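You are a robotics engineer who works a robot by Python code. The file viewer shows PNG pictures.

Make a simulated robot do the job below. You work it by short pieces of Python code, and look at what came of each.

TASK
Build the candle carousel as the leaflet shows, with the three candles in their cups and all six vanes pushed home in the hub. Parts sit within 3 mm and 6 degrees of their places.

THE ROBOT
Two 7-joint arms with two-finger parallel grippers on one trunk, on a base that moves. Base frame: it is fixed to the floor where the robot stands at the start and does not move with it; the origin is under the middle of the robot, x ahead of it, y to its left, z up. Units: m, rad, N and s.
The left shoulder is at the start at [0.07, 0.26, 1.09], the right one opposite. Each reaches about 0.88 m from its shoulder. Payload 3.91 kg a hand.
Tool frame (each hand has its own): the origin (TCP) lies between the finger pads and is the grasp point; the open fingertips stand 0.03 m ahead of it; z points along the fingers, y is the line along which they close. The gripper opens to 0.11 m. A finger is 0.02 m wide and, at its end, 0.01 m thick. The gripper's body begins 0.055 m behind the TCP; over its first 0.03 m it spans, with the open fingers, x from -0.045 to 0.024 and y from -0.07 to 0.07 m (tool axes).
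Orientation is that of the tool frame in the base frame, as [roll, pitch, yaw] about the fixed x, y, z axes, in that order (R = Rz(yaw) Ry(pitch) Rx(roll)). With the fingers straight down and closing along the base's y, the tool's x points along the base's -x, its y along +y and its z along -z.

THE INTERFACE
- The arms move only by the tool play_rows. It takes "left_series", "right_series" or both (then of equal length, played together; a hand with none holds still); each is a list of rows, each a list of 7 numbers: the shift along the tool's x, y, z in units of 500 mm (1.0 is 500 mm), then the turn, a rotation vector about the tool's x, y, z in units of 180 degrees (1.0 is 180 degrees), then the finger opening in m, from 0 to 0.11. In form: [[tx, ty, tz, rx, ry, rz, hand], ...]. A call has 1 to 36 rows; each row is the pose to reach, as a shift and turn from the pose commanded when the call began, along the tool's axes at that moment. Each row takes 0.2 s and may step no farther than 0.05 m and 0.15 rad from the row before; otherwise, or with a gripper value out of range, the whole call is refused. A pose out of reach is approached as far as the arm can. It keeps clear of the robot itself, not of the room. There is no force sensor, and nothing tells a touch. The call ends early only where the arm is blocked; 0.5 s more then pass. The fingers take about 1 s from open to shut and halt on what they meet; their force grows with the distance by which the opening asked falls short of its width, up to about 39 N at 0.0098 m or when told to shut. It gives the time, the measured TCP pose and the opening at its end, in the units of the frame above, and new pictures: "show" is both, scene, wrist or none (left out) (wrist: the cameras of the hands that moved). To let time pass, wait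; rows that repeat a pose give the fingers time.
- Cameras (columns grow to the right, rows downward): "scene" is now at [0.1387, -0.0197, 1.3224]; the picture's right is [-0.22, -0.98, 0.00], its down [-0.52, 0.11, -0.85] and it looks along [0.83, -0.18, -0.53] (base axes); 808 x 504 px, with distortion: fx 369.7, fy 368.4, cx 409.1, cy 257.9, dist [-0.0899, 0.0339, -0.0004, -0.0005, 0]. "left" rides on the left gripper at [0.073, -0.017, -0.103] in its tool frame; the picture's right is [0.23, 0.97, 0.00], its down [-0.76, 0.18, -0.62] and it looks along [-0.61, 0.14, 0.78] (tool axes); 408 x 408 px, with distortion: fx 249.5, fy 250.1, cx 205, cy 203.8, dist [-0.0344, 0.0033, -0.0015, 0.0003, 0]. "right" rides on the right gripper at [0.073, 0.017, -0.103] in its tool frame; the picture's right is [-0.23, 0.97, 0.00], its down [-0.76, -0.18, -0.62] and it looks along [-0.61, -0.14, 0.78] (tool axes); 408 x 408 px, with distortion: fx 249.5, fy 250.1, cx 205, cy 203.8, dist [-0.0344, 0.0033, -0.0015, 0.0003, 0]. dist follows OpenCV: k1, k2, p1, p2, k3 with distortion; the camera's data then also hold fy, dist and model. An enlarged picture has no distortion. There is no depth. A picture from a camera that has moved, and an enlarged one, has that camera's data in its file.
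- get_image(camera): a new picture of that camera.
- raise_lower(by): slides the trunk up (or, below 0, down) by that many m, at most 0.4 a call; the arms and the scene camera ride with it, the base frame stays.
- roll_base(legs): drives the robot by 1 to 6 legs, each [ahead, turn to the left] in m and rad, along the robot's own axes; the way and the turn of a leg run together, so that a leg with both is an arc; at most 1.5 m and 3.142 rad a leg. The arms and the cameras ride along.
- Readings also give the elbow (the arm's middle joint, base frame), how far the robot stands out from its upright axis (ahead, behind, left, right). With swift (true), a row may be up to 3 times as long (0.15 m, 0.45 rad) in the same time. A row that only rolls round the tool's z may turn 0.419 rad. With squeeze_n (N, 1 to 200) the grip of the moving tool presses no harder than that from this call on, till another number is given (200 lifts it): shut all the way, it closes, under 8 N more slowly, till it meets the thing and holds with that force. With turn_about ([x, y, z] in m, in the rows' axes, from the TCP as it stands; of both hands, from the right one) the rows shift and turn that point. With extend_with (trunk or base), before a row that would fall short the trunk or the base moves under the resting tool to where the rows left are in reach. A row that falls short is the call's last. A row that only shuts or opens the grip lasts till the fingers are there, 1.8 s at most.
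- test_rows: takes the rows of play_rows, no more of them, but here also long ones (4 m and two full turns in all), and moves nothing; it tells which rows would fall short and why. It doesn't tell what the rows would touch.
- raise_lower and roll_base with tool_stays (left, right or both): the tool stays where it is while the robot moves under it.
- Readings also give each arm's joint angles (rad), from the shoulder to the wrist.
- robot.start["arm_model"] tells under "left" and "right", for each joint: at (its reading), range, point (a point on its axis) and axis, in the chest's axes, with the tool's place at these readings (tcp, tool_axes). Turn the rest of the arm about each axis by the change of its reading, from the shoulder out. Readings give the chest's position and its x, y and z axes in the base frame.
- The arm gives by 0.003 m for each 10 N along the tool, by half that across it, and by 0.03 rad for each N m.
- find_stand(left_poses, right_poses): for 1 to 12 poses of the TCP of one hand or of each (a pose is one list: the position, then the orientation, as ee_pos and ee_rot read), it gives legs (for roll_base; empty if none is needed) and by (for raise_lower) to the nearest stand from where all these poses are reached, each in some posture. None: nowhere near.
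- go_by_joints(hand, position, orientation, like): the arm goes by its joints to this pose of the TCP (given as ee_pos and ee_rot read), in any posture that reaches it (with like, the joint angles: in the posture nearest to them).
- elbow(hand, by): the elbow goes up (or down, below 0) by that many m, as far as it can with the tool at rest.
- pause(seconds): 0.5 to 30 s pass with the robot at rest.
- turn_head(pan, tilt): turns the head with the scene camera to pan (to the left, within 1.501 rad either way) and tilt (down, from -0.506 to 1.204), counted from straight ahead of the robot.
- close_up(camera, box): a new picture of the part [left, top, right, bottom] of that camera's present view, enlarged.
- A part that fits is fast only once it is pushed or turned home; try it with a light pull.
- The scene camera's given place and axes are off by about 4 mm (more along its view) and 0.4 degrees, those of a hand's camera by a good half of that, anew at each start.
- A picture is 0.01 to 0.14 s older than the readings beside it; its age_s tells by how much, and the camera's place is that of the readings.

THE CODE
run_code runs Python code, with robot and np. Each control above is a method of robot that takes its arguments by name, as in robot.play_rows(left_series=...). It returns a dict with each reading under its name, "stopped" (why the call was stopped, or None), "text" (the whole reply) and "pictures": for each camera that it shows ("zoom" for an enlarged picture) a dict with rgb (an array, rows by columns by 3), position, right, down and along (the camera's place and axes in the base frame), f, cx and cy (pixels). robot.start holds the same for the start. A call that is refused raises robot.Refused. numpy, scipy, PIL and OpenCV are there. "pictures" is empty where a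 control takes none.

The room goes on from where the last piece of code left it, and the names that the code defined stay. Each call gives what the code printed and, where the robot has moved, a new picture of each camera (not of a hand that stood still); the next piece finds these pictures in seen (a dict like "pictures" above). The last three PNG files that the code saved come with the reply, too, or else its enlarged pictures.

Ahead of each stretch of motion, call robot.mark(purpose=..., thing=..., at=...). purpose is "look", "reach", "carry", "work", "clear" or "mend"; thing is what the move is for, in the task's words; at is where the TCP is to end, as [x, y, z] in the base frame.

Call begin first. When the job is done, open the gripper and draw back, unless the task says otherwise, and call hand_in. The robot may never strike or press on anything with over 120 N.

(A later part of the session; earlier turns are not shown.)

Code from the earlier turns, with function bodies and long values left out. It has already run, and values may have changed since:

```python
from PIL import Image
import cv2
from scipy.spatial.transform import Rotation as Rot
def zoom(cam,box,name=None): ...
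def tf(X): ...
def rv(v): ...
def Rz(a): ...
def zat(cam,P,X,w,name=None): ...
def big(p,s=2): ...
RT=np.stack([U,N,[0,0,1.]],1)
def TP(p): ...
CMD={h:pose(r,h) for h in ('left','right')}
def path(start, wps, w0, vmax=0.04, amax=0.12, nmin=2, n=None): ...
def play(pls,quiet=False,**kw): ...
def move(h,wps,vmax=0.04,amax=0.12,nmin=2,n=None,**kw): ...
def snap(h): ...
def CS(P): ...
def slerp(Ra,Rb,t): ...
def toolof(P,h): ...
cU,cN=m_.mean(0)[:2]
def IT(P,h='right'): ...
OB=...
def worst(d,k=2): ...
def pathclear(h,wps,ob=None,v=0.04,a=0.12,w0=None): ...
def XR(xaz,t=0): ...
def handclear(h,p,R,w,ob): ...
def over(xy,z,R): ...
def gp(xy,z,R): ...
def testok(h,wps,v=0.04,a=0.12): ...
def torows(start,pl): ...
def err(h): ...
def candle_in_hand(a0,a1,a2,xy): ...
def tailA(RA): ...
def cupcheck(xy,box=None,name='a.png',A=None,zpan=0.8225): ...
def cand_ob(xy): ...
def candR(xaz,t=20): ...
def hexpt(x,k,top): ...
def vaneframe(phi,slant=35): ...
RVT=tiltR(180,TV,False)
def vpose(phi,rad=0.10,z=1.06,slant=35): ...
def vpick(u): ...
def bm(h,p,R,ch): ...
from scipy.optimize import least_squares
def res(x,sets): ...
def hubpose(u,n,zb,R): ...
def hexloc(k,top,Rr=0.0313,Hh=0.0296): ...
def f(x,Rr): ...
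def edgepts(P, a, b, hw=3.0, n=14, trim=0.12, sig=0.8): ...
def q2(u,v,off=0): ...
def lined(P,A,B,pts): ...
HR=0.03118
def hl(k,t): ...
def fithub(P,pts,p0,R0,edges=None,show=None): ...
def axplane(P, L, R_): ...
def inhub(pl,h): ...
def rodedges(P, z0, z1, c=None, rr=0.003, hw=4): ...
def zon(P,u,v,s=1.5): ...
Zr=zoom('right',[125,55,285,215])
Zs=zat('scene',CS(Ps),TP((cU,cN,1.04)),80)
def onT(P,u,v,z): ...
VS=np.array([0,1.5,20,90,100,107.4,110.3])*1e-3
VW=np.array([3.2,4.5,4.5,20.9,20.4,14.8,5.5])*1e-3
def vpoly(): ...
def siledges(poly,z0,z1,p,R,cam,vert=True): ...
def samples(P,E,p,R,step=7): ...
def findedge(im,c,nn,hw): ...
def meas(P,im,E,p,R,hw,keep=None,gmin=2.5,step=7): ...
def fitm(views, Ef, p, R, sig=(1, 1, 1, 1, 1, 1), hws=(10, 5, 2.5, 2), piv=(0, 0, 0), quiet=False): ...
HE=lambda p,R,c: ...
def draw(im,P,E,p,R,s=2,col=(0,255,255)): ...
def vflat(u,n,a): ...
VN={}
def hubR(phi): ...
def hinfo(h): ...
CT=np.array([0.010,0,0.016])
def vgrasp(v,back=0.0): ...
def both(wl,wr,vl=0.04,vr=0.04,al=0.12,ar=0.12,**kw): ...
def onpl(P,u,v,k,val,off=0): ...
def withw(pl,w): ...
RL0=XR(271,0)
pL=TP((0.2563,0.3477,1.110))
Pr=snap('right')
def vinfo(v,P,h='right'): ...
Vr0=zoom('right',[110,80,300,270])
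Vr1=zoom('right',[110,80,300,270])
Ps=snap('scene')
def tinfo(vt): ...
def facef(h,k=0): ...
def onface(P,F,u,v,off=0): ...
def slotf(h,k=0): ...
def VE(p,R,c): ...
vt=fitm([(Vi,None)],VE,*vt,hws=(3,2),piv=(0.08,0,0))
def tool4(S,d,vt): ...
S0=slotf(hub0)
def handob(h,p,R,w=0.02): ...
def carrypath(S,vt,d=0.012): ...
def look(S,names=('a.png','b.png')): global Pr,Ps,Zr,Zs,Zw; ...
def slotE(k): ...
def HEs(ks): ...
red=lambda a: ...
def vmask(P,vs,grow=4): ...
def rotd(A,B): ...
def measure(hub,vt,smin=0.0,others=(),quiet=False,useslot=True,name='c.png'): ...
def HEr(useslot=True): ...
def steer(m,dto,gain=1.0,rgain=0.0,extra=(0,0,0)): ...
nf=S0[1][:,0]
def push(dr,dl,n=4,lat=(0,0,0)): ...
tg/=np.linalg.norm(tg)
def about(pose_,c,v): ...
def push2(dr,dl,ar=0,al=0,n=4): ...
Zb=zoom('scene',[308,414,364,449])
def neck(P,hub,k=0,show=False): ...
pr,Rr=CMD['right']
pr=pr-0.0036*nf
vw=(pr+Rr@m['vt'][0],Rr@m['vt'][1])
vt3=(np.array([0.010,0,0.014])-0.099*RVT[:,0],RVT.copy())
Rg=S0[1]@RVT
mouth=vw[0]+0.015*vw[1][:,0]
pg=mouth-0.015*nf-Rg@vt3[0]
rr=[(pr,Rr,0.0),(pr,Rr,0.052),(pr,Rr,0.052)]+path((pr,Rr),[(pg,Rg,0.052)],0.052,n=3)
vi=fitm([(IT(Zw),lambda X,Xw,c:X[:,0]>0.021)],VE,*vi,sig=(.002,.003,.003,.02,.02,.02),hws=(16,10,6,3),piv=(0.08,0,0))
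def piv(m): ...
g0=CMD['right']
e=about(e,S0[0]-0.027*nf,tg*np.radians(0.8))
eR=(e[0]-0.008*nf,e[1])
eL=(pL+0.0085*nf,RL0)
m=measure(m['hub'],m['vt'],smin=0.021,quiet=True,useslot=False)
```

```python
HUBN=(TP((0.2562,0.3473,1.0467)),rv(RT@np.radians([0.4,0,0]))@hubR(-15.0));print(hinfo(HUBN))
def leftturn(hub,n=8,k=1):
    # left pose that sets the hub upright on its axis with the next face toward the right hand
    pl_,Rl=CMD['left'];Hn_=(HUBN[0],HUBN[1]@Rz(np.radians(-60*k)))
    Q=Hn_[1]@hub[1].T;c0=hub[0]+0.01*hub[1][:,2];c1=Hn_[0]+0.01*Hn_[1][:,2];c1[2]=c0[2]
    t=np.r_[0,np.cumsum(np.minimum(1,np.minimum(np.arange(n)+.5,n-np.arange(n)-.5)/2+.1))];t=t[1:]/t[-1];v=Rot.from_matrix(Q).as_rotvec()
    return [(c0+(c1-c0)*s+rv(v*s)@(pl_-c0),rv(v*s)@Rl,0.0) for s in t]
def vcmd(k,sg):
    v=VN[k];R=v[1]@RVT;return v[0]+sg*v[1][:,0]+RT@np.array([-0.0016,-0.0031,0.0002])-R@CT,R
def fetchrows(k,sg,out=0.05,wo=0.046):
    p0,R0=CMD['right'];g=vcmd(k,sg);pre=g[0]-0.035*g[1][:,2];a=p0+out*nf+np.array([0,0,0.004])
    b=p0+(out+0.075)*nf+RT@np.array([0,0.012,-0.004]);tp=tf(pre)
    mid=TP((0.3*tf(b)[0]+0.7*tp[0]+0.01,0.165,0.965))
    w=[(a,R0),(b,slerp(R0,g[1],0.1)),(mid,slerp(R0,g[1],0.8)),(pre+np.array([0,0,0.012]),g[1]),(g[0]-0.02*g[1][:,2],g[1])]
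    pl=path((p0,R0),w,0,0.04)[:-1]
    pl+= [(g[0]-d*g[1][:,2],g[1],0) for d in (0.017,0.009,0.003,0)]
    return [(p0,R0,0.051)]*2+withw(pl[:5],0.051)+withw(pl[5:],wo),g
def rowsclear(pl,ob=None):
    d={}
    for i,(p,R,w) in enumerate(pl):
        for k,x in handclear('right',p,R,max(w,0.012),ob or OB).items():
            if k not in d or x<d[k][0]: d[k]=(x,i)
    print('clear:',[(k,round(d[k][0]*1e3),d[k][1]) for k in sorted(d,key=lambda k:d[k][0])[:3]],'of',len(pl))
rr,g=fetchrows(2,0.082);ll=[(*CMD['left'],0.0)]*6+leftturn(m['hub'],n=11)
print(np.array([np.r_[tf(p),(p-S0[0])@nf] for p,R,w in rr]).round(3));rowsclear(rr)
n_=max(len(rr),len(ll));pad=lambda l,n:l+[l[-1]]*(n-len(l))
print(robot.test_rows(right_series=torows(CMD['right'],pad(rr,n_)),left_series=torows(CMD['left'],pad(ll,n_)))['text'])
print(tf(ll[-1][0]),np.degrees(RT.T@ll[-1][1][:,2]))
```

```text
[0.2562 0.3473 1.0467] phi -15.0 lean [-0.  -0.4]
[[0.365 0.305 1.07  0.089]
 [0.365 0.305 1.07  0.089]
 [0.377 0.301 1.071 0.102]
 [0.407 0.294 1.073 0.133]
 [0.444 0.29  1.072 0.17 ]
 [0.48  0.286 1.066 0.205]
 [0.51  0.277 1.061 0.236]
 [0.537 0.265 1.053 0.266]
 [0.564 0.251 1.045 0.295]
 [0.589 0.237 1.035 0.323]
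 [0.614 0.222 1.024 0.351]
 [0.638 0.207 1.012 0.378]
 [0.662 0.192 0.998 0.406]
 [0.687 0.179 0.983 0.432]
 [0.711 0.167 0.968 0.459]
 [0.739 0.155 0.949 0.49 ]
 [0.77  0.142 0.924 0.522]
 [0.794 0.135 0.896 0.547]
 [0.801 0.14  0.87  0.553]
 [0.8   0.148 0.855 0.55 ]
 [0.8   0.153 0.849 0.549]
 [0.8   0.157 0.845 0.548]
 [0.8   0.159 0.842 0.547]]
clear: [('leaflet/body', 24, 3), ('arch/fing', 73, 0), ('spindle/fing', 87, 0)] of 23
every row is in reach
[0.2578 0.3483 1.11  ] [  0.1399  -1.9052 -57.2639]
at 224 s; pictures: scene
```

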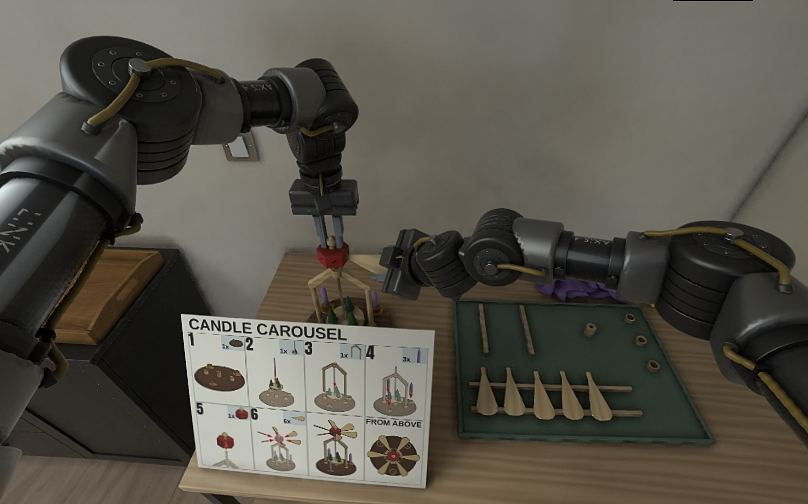

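```python
def release(out=0.05,w=0.051,name='vane'):
    p0,R0=CMD['right'];a=p0+out*nf+RT@np.array([0,0.002,0.003])
    robot.mark(purpose='clear',thing=name,at=list(map(float,a)))
    return play({'right':[(p0,R0,w)]*2+withw(path((p0,R0),[(a,R0)],w,n=4),w)},quiet=True)
def freecheck(m):
    global Ps,Pr,Zr,Zs,Zw
    vw=m['vR'];look(S0,('x1.png','x2.png'));pt,Rt=toolof(Zr,'right');vi=(Rt.T@(vw[0]-pt),Rt.T@vw[1])
    vi=fitm([(IT(Zw),lambda X,Xw,c:X[:,0]>0.021)],VE,*vi,sig=(.002,.003,.003,.01,.01,.01),hws=(12,8,4),piv=(0.08,0,0),quiet=True)
    m2=measure(m['hub'],vi,smin=0.021,quiet=True,useslot=False,name='x3.png');print(hinfo(m2['hub']));neck(CS(Zs),m2['hub']);return m2
def fetchrows(k,sg,wo=0.046):
    p0,R0=CMD['right'];g=vcmd(k,sg);pre=g[0]-0.035*g[1][:,2]
    b=p0+0.075*nf+RT@np.array([0,0.018,-0.004]);tp=tf(pre)
    mid=TP((max(0.3*tf(b)[0]+0.7*tp[0]+0.01,0.575),0.165+0.03*(tp[0]<0.66),0.965))
    w=[(b,slerp(R0,g[1],0.1)),(mid,slerp(R0,g[1],0.8)),(pre+np.array([0,0,0.012]),g[1]),(g[0]-0.02*g[1][:,2],g[1])]
    pl=path((p0,R0),w,0,0.04)[:-1]
    pl+= [(g[0]-d*g[1][:,2],g[1],0) for d in (0.017,0.009,0.003,0)]
    return withw(pl,wo),g
def atvane(k,sg):
    global Vr0,Ps
    Vr0=zoom('right',[110,80,300,270]);Vi=IT(Vr0)
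    v=fitm([(Vi,None)],VE,CT-np.array([0,0,0.0015])-sg*RVT[:,0],RVT.copy(),sig=(.004,.004,.004,.003,.003,.01),hws=(14,8,4,2),piv=(0.08,0,0));tinfo(v)
    Ps=snap('scene');Hs=zat('scene',CS(Ps),TP((cU,cN,1.05)),130)
    Image.fromarray(np.hstack([draw(big(Vr0,2).copy(),Vi,VE(*v,Vi['position']),*v),cv2.resize(Hs['rgb'],(1300,816),interpolation=cv2.INTER_CUBIC)])).save('a.png')
    h=fitm([(CS(Hs),None,red)],HEs([0]),*HUBN,sig=(.003,.003,.003,.02,.02,.05),hws=(10,6,3,2),piv=(0,0,0.015));print(hinfo(h))
    return v,h
r=release(name='first vane');m=freecheck(m)
rr,g=fetchrows(2,0.082);ll=[(*CMD['left'],0.0)]*2+leftturn(m['hub'],n=11);rowsclear(rr)
robot.mark(purpose='reach',thing='second vane (left hand turns the hub)',at=list(map(float,g[0])))
r=play({'right':rr,'left':ll})
v,hub=atvane(2,0.082)
```

```text
["right joints allow a turn about the tool's z of: [3.142, -4.538]"]
TIP in slot frame (out, across, top) mm [-14.42  -0.53  -0.7 ] misfit [np.float64(0.06), np.float64(0.03)] rot [-0.3 -2.4  1.9] (scene [-0.2 -2.4  1.9] hand [-0.3 -2.3  1.8] )
[0.2553 0.347  1.0467] phi -15.3 lean [ 1.6 -1. ]
  NECK: seam at 5.05 mm (contrast 0.064), red ends at -0.05 -> shows 5.10
clear: [('leaflet/body', 28, 0), ('arch/fing', 114, 0), ('spindle/fing', 147, 0)] of 19
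["left joints allow a turn about the tool's z of: [4.538, -1.745]", "right joints allow a turn about the tool's z of: [3.142, -5.061]"]
right t=230.4 tcp [0.7999 0.1592 0.8408] err mm [-0.5  0.6 -1.6] deg [-0.06  0.11  0.05] w 0.0462 q [ 0.99  0.92 -1.78  1.77 -0.15 -0.75  1.74] chest z 1.3171 stopped None
left t=230.4 tcp [0.2564 0.3465 1.1101] err mm [-1.1 -1.4  0.1] deg [-0.18 -0.15  0.33] w 0.0185 q [ 1.91  0.17 -2.35  0.99 -1.15  0.68  1.48] chest z 1.3171 stopped None
  fit n=63 inl=61 mad=0.11 moved [-0.3 -0.4 -1.1] [ 0.   0.2 -0.3]
  in hand: s=81.4 y=0.4 z=15.9 tip [-52.6  -0.   68. ] rot [ 0.   0.2 -0.3]
  fit n=76 inl=76 mad=0.05 moved [ 0.2  0.6 -0.8] [-0.2  0.1 -0. ]
[0.2557 0.347  1.0459] phi -15.0 lean [-0.2 -0.5]
at 230 s; pictures: scene, right, left, x1.png, x2.png
```

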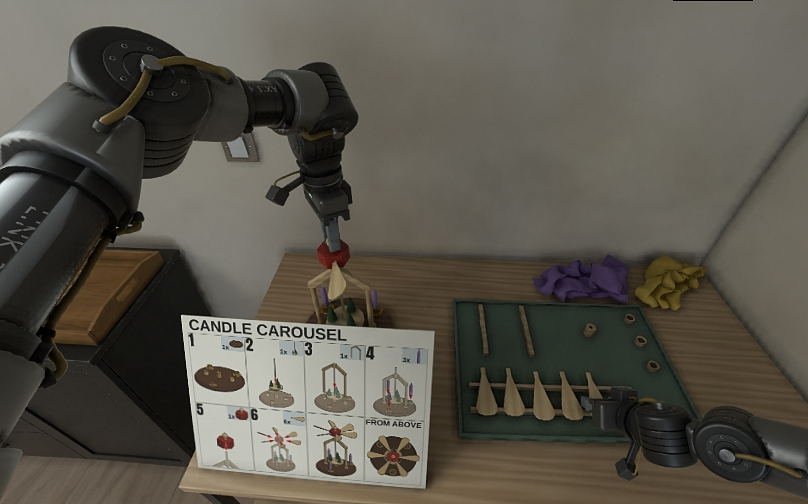

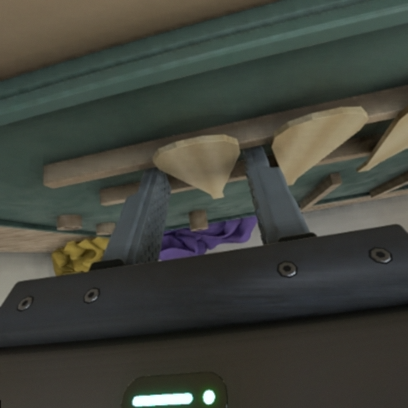

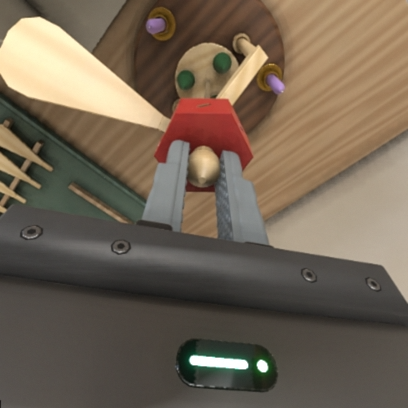

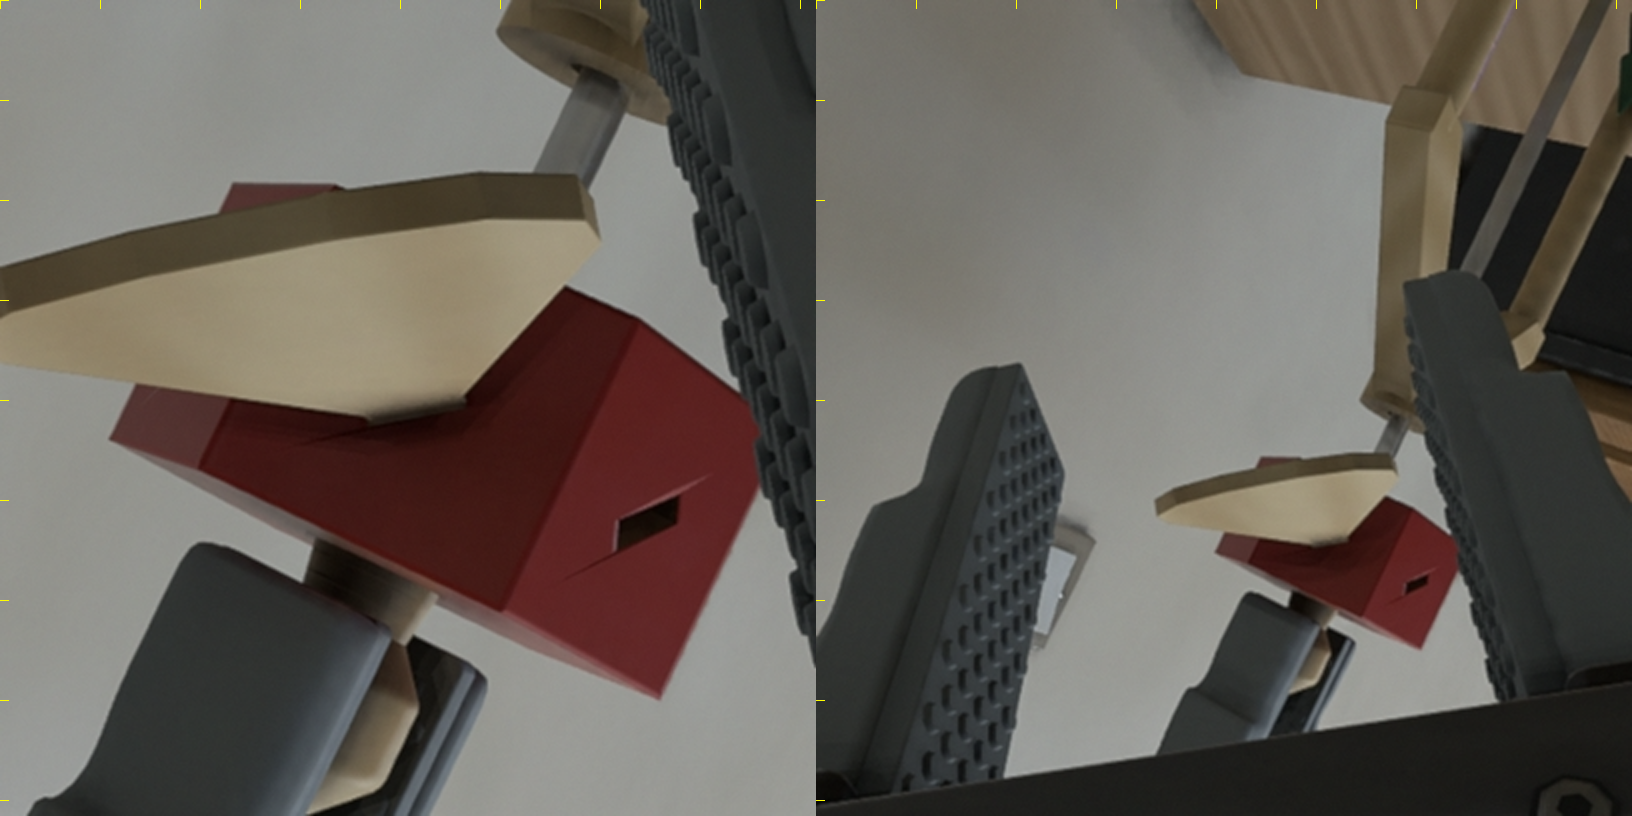

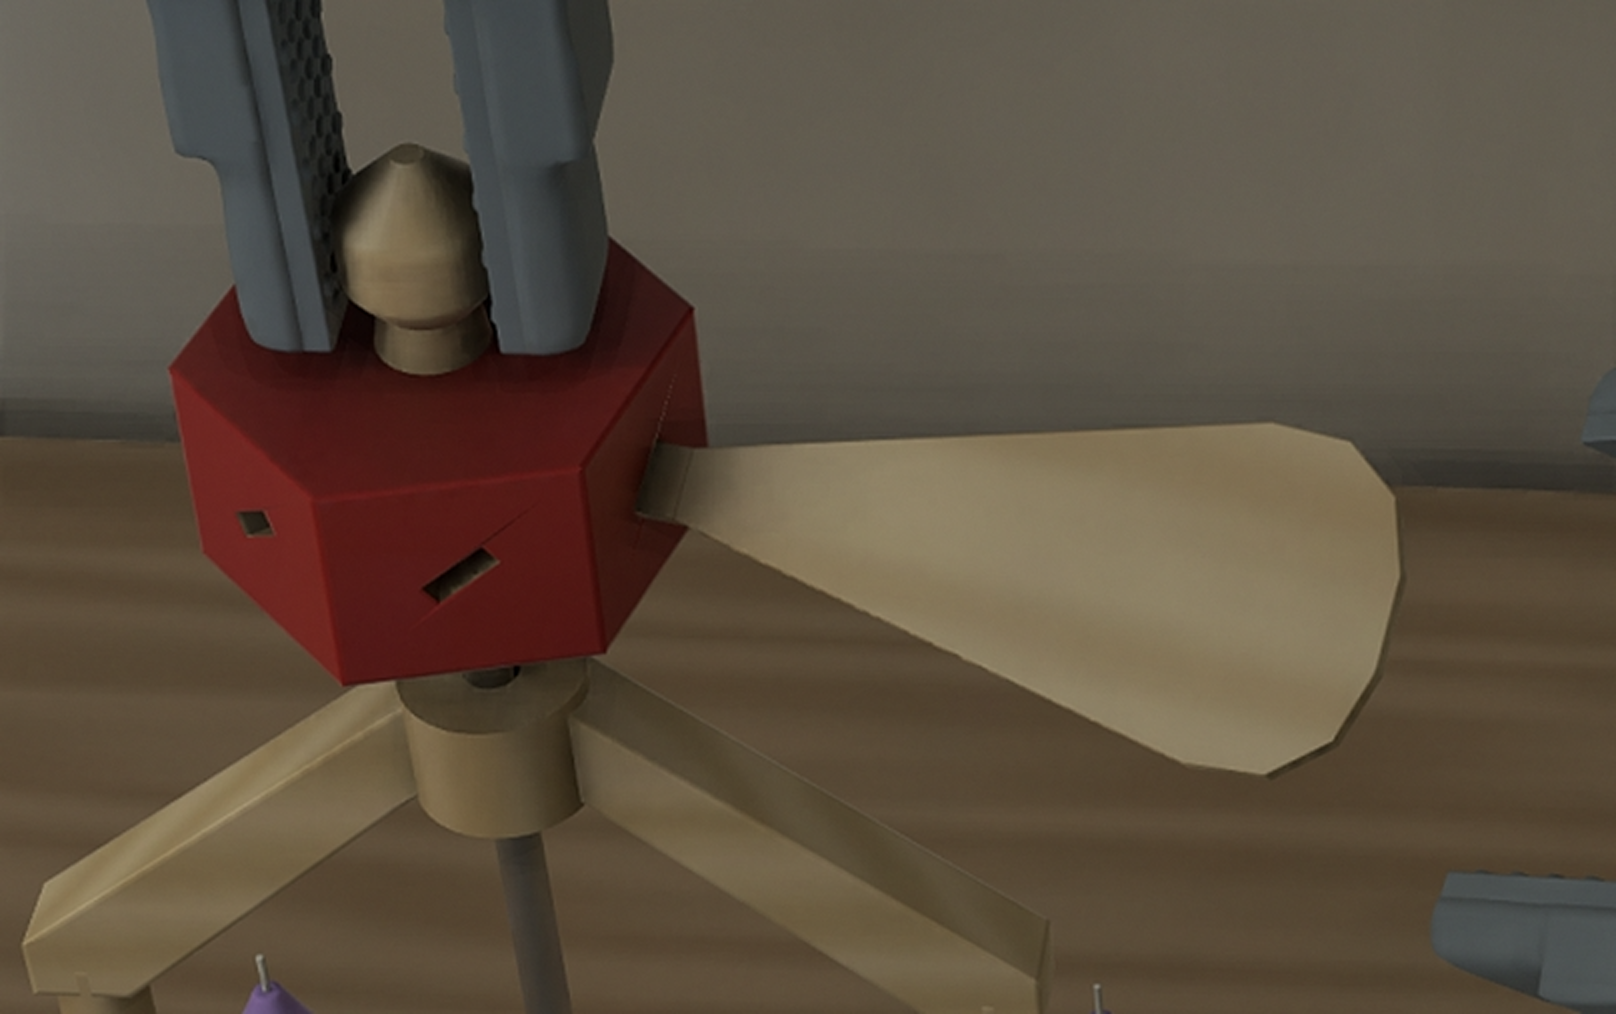

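```python
def vloc(k,dih,slant,nk,zm,s,y,z=0.0015):
    R=Rz(np.radians(60*k))@Rot.from_euler('y',-dih).as_matrix()@Rot.from_euler('x',slant).as_matrix()
    return Rz(np.radians(60*k))@np.array([0.027,0,zm])+R@np.array([s-0.02+nk,y,z])
def hc(k,t): a=np.radians(30+60*k);return np.array([HR*np.cos(a),HR*np.sin(a),0.015 if t else -0.015])
# vane 0 = right front, 1 = right back, 2 = back, 3 = left back, 4 = left front, 5 = front
hp_=[(0,1,936,411),(2,1,676,352),(3,1,620,415),(4,1,722,472),(5,1,881,471),(3,0,618,537),(4,0,722,595),(0,0,936,539)]
vp=[(0,3,1,1293,463),(0,4,1,1341,470),(0,5,1,1372,500),(0,6,1,1376,545),(0,6,-1,1360,590),(0,5,-1,1336,622),(0,4,-1,1298,636),(0,3,-1,1240,629),
    (1,3,1,1124,238),(1,4,1,1165,227),(1,5,1,1208,237),(1,6,1,1245,268),(1,6,-1,1279,316),(1,5,-1,1296,353),(1,4,-1,1283,386),(1,3,-1,1245,402),
    (2,4,1,598,140),(2,5,1,614,129),(5,4,1,960,622),(5,3,1,945,601),(5,4,-1,780,712),(5,3,-1,779,683),(3,4,-1,186,288),(4,4,-1,268,572)]
def f(x,vp):
    A=x[:8].reshape(2,4);pr=lambda X:A@np.r_[X*1e3,1]
    return np.concatenate([pr(hc(k,t))-[u,v] for k,t,u,v in hp_]+[pr(vloc(k,x[8],x[9],x[10],x[11],VS[i],sg*VW[i]))-[u,v] for k,i,sg,u,v in vp])
x0=np.r_[4.8,2,0,777,0.9,-2,-4.1,474,0.05,0.6,0.005,0]
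for V in (vp[:16],vp[:22],vp):
    s=least_squares(f,x0,args=(V,),loss='soft_l1',f_scale=2,x_scale=np.r_[np.ones(8),.01,.01,.001,.001]);print('dihedral %.2f slant %.1f neck %.1f zm %.1f'%(np.degrees(s.x[8]),np.degrees(s.x[9]),s.x[10]*1e3,s.x[11]*1e3),np.round(f(s.x,V)).astype(int))
A=s.x[:8].reshape(2,4);im=big(Zb,2).copy()
for k in range(6):
    q=np.array([A@np.r_[vloc(k,*s.x[8:],a,b)*1e3,1] for a,b in vpoly()]);cv2.polylines(im,[np.round(q).astype(np.int32)],True,(0,255,255),1,cv2.LINE_AA)
Image.fromarray(im).save('b.png');Image.open('a.png').save('c.png');robot.get_image(camera='scene')['text']
```

```text
dihedral 4.55 slant 35.3 neck 5.2 zm 3.1 [ 0  1 -2  0 -1 -3  0  0  0  1  1  0  0  2  0 -2  2  0  2  3 -1  1 -2 -4  1 -5 -1 -2 -5  1  4  2 -1  0 -1 -1  2  0  3  2  1 -3 -1  1 -1  0 -1  0]
dihedral 4.27 slant 34.1 neck 4.9 zm 4.3 [ 0  2 -2  0 -1 -4  0 -1  0  1  1 -1  0  1  1  0  2 -1  2  2  0  0 -2 -5  0 -7 -2 -5 -6 -2  3 -2 -1  2 -1  1  1  2  3  4  1 -2 -1  2 -1  1 -1  0  0
 -7  1 -2 -3  0  5  1  7  8 -3 19]
dihedral 5.01 slant 34.6 neck 5.3 zm 3.2 [ -1   2  -2   0  -2  -4  -1  -1  -1   1   0  -1  -1   1  -1  -1   2   0   2   2   0   0  -1  -6   1  -7   0  -4  -5  -2   4   0  -1   2  -1   1   1
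   2   3   3   1  -2   0   1   0   0   0   1  -1  -8   0  -3  -4   0   4   1   7   9  -3  21  74  24   3 -12]
at 230 s; pictures: b.png
```

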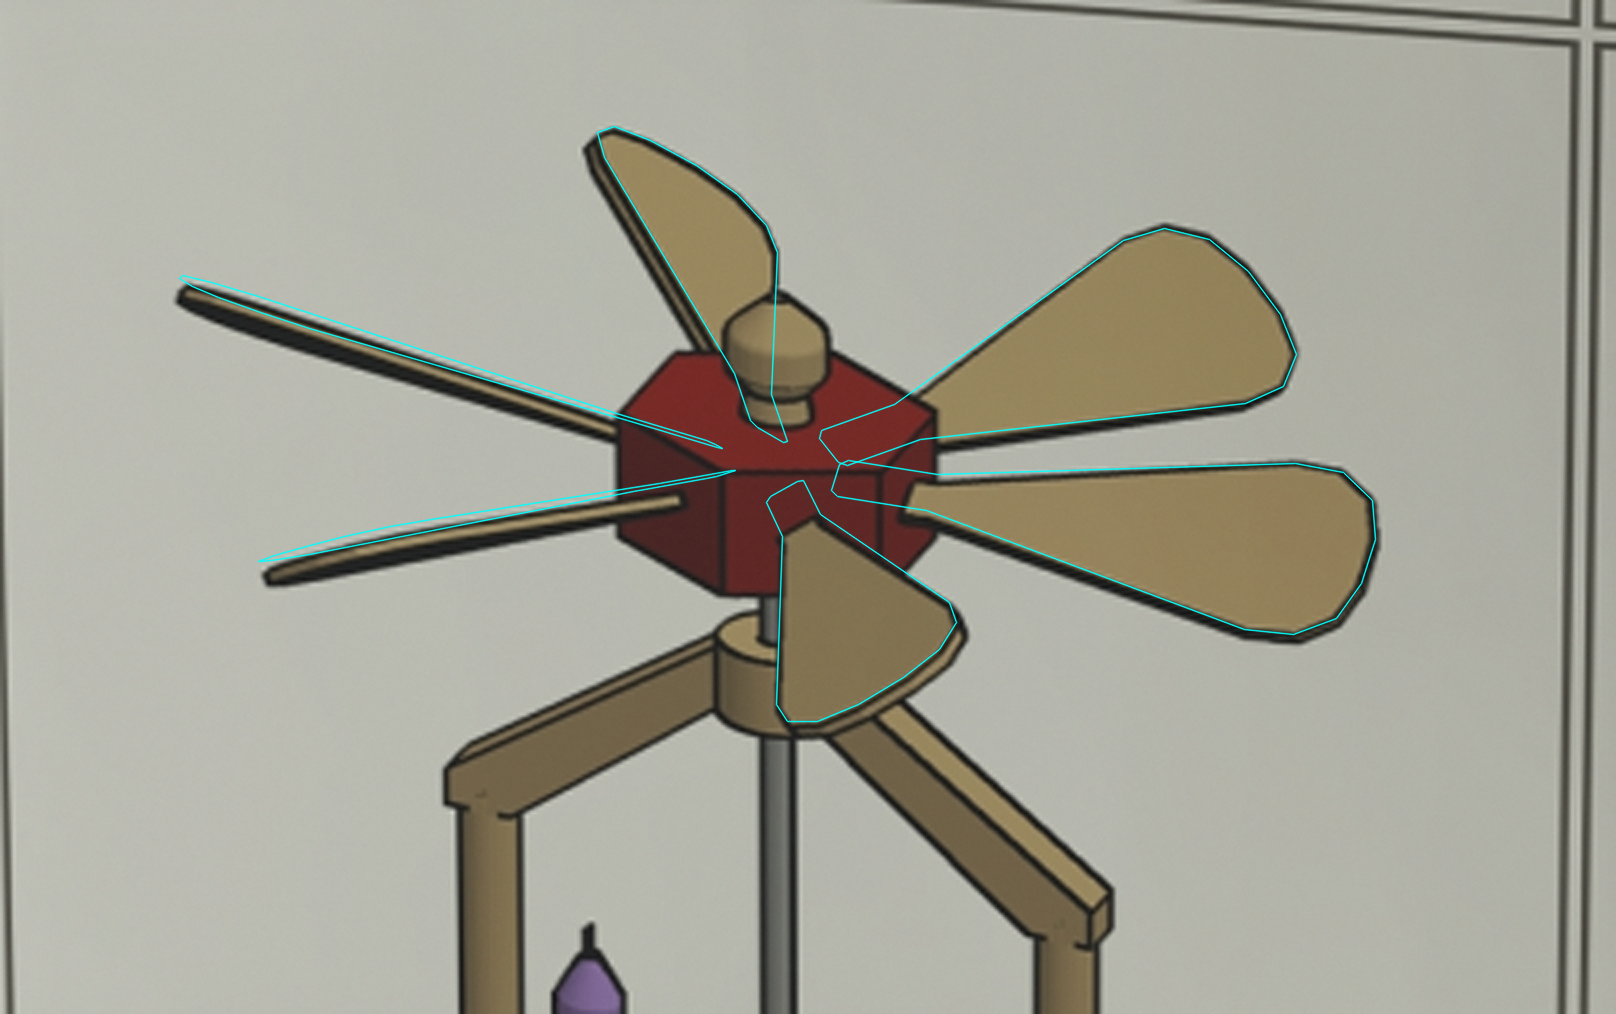

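```python
vp2=vp[:21]
extra=[(0,0.015,0.0045,0.0015,913,483),(0,0.015,-0.0045,0.0015,901,515),(5,0.015,0.0045,0.0015,816,517),(5,0.015,-0.0045,0.0015,779,538)]
lines=[(4,0.04,0,600,516),(4,0.10,0,330,566),(3,0.05,0,560,412),(3,0.10,0,240,314)]
def f(x):
    A=x[:8].reshape(2,4)
    def pr(X):
        q=A@np.r_[X*1e3,1]-[777,474];return q/(1+x[11]*q[0]+x[12]*q[1])+[777,474]
    V=lambda k,s,y,z=0.0015:vloc(k,x[8],x[9],x[10],0.0003,s,y,z)
    r=[pr(hc(k,t))-[u,v] for k,t,u,v in hp_]+[pr(V(k,VS[i],sg*VW[i]))-[u,v] for k,i,sg,u,v in vp2]+[pr(V(k,s,y,z))-[u,v] for k,s,y,z,u,v in extra]
    L=[]
    for k,s,y,u,v in lines:
        a,b=pr(V(k,0.02,0,0)),pr(V(k,0.11,0,0));d=(b-a)/np.linalg.norm(b-a);L.append((np.array([u,v])-a)@[-d[1],d[0]])
    return np.r_[np.concatenate(r),L,x[11:13]/2e-5]
s=least_squares(f,np.r_[s.x[:11],0,0],loss='soft_l1',f_scale=2,x_scale=np.r_[np.ones(8),.01,.01,.001,1e-5,1e-5]);print('dihedral %.2f slant %.1f neck %.1f'%(np.degrees(s.x[8]),np.degrees(s.x[9]),s.x[10]*1e3),s.x[11:]*1e5,np.round(f(s.x)).astype(int))
# the free first vane, seen by the left camera and by the scene camera
Pl=snap('left');Zl=zoom('left',[0,0,260,260]);Image.fromarray(big(Zl,2)).save('a.png')
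Zn=zat('scene',CS(snap('scene')),TP((cU+0.01,cN-0.04,1.06)),110);Image.fromarray(big(Zn,2)).save('b.png')
```

```text
dihedral 6.16 slant 34.9 neck 5.2 [-1.5504  2.0986] [ 0  0 -1  1  0 -3  1 -1  0  0  2  0  0  1 -2 -2  1  0  1  2 -1 -1 -2 -7  1 -7 -1 -4 -6  0  3  2 -2  3 -2  0  1  0  3  1  1 -4  0  0  0  0  0  2  0
 -2  1  2 -4  2  5  4  9 13 -1 -2  0  2 -1 -1 -1  1 -1 -6  4 -1 -1  1]
at 230 s; pictures: a.png, b.png
```

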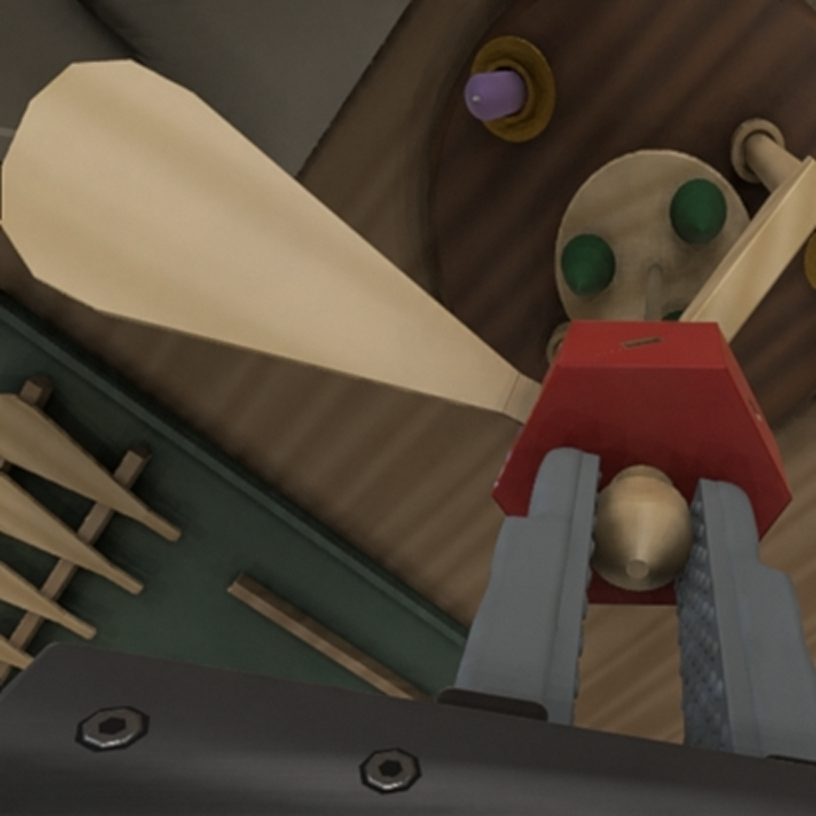

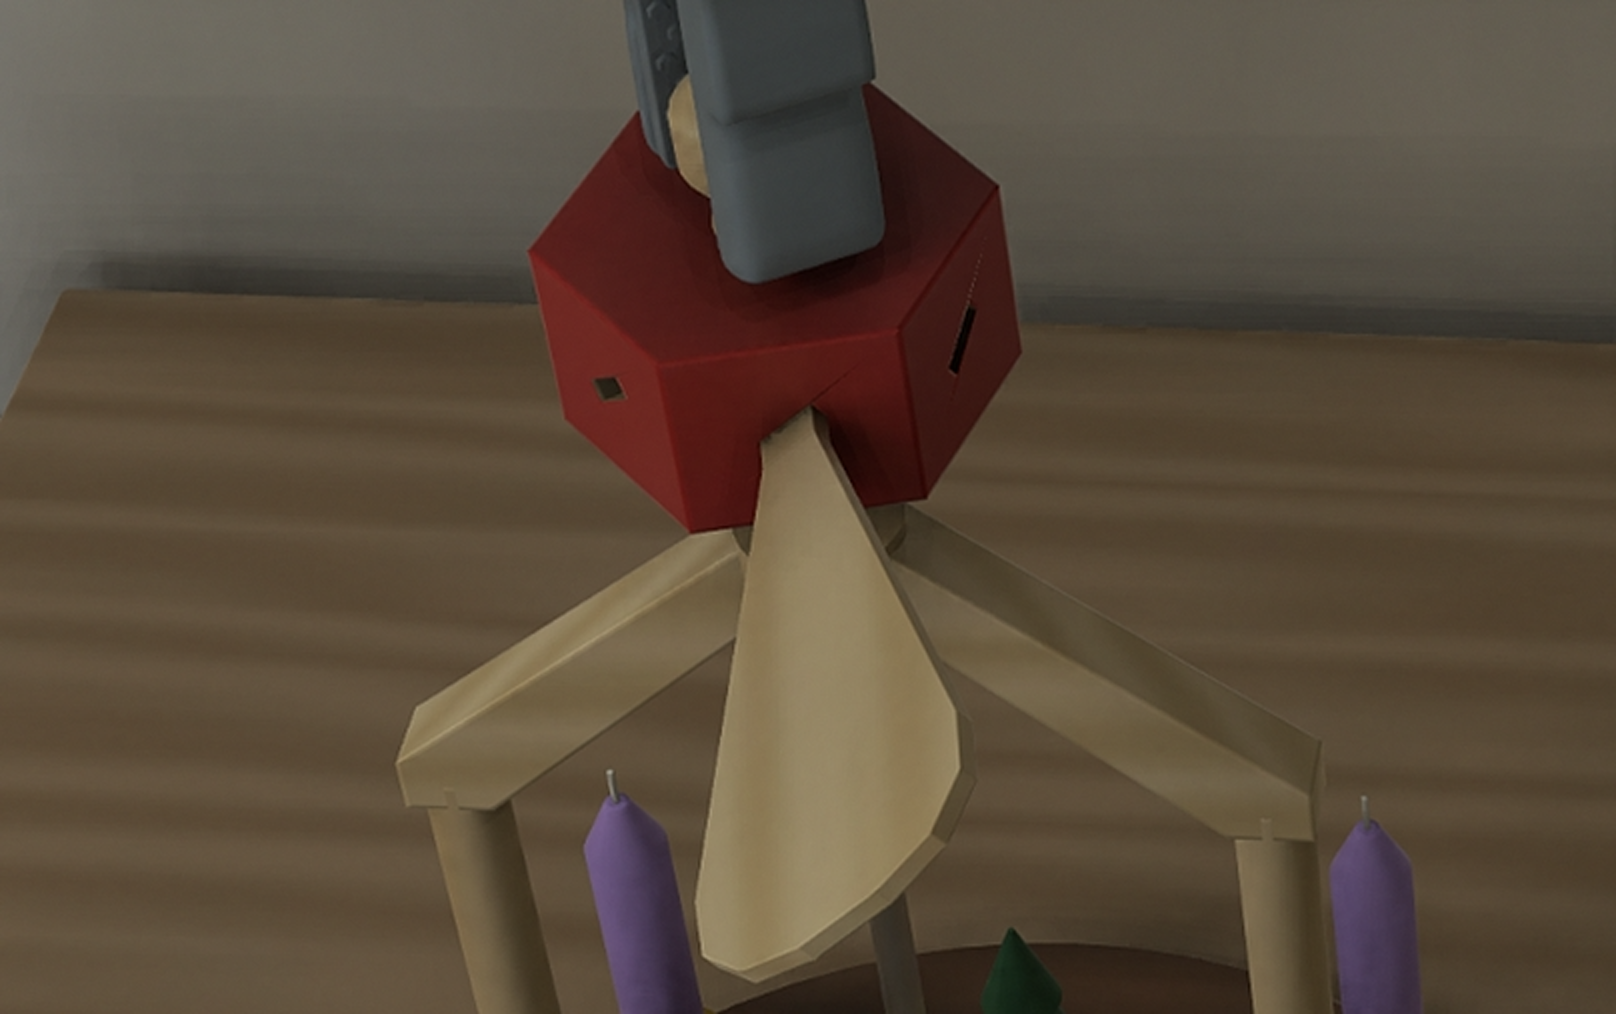

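```python
DIH=np.radians(6.0)
def slotf(h,k=0):
    R=h[1]@Rz(np.radians(210+60*k));return h[0]+R@np.array([0.027,0,0.0153]),R@Rot.from_euler('y',-DIH).as_matrix()@Rot.from_euler('x',np.radians(35.0)).as_matrix()
hubU=(TP((0.2562,0.3474,1.0465)),hubR(-15.0));S0=slotf(hubU);nf=S0[1][:,0];nh=RT@np.array([np.cos(np.radians(15)),-np.sin(np.radians(15)),0])
for i in range(1,6):
    ob={'L':handob('left',pL,XR(271-60*i,0))};print(i,worst(handclear('right',*tool4(S0,-0.022,vt),0.046,ob)))
def pick(name):
    global Vr1
    p,R=CMD['right']
    robot.mark(purpose='carry',thing=name,at=list(map(float,tool4(S0,-0.015,vt)[0])))
    r=play({'right':[(p,R,0.0)]*4+path((p,R),[(p+np.array([0,0,0.04]),R,0.0)],0.0,0.014)})
    Vr1=zoom('right',[110,80,300,270]);Vi=IT(Vr1)
    t=fitm([(Vi,None)],VE,*v,sig=(.004,.004,.004,.03,.03,.03),hws=(10,6,3,2),piv=(0.08,0,0));tinfo(t)
    Image.fromarray(draw(big(Vr1,2).copy(),Vi,VE(*t,Vi['position']),*t)).save('a.png');return t
vt=pick('second vane')
wr=carrypath(S0,vt);print(testok('right',wr+[tool4(S0,-0.026,vt)]));pathclear('right',wr)
```

```text
1 L/body 20
2 L/body 41
3 L/body 12
4 L/body 20
5 L/body 17
["right joints allow a turn about the tool's z of: [1.396, -5.061]"]
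right t=233.1 tcp [0.8004 0.1592 0.8817] err mm [ 0.   0.6 -0.7] deg [-0.06  0.11  0.05] w 0.0369 q [ 1.05  0.97 -1.73  1.87 -0.3  -0.79  1.82] chest z 1.3171 stopped None
  fit n=62 inl=55 mad=0.15 moved [-0.1  0.3  0.5] [0.1 0.  0.1]
  in hand: s=82.0 y=0.1 z=15.2 tip [-53.   -0.2  67.6] rot [ 0.1  0.2 -0.2]
True
clear: [('leaflet/body', 48, 27), ('arch/fing', 90, 29), ('spindle/fing', 92, 29), ('trees/fing', 160, 29), ('candB/fing', 183, 29)] of 30
at 233 s; pictures: scene, right, a.png
```

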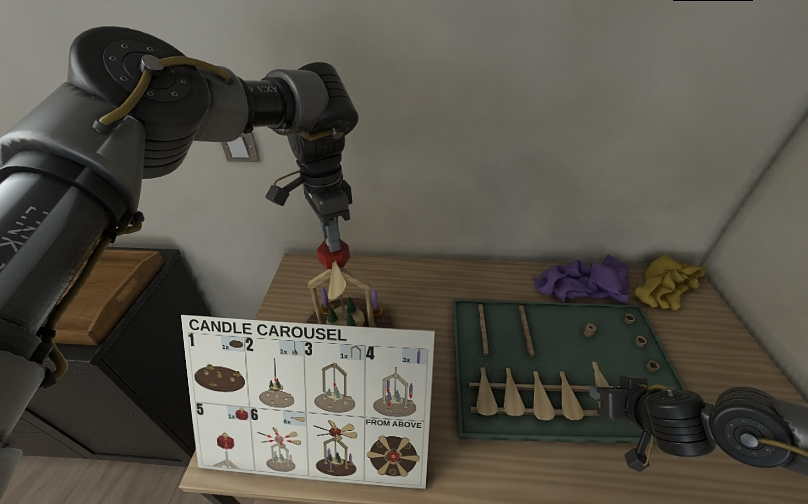

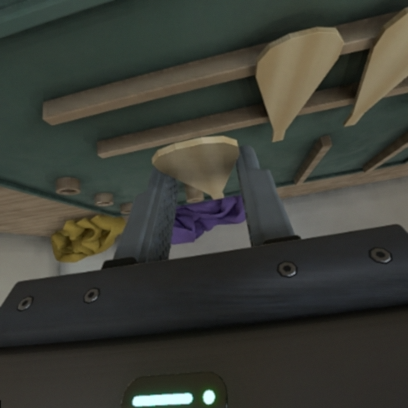

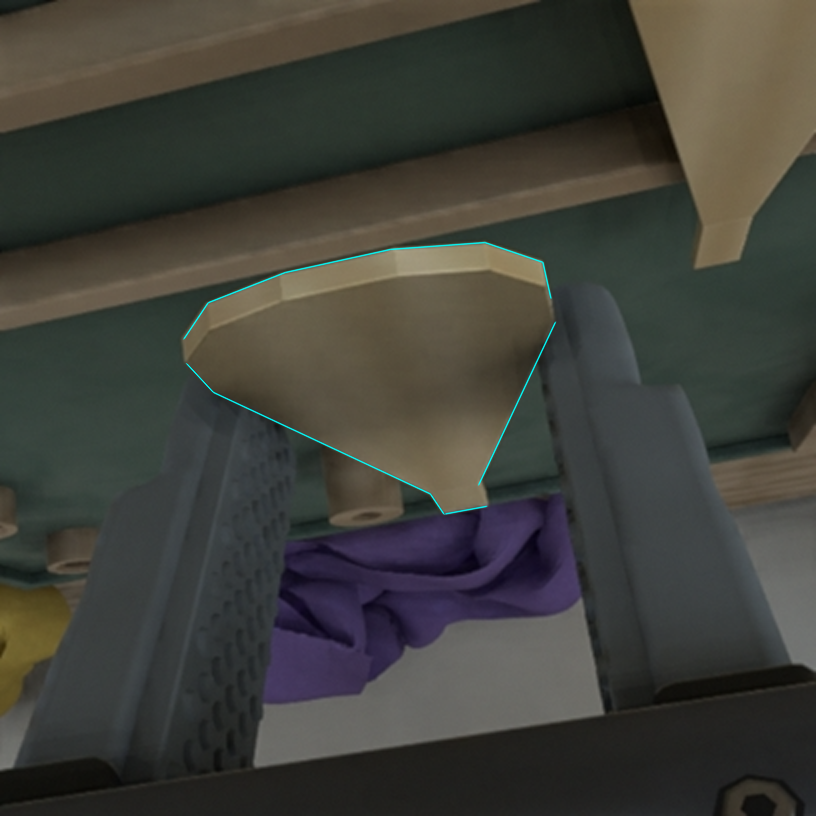

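```python
BIAS=np.array([0.0005,-0.0017,0.0026])
def others(hub,n): return [(lambda S:(S[0]-0.015*S[1][:,0],S[1]))(slotf(hub,-j)) for j in range(1,n+1)]
def carry(name,n,d=0.007):
    Sb=(S0[0]+S0[1]@BIAS,S0[1]);wr=carrypath(Sb,vt,d)
    assert testok('right',wr)
    robot.mark(purpose='carry',thing=name,at=list(map(float,wr[-1][0])))
    r=move('right',wr,vmax=0.04)
    look(S0);m=measure(hub,vt,others=others(hub,n),quiet=True);tinfo(m['vt']);print(hinfo(m['hub']));return m
m=carry('second vane',1)
```

```text
["right joints allow a turn about the tool's z of: [3.142, -4.712]"]
right t=236.8 tcp [0.3653 0.3058 1.0859] err mm [ 0.2  1.3 -1.4] deg [ 0.22  0.24 -0.04] w 0.0369 q [ 1.58  0.02 -1.73  1.38 -0.71 -0.4   1.13] chest z 1.3152 stopped None
TIP in slot frame (out, across, top) mm [4.74 0.83 0.05] misfit [np.float64(0.02), np.float64(0.01)] rot [-0.1  0.3  0.4] (scene [-0.3  0.3  0.4] hand [-0.1  0.4 -0. ] )
  in hand: s=82.0 y=0.0 z=15.3 tip [-53.1  -0.1  67.6] rot [ 0.1  0.3 -0.1]
[0.2562 0.3466 1.0463] phi -15.0 lean [-0.2 -0.4]
at 237 s; pictures: scene, right, a.png, b.png
```

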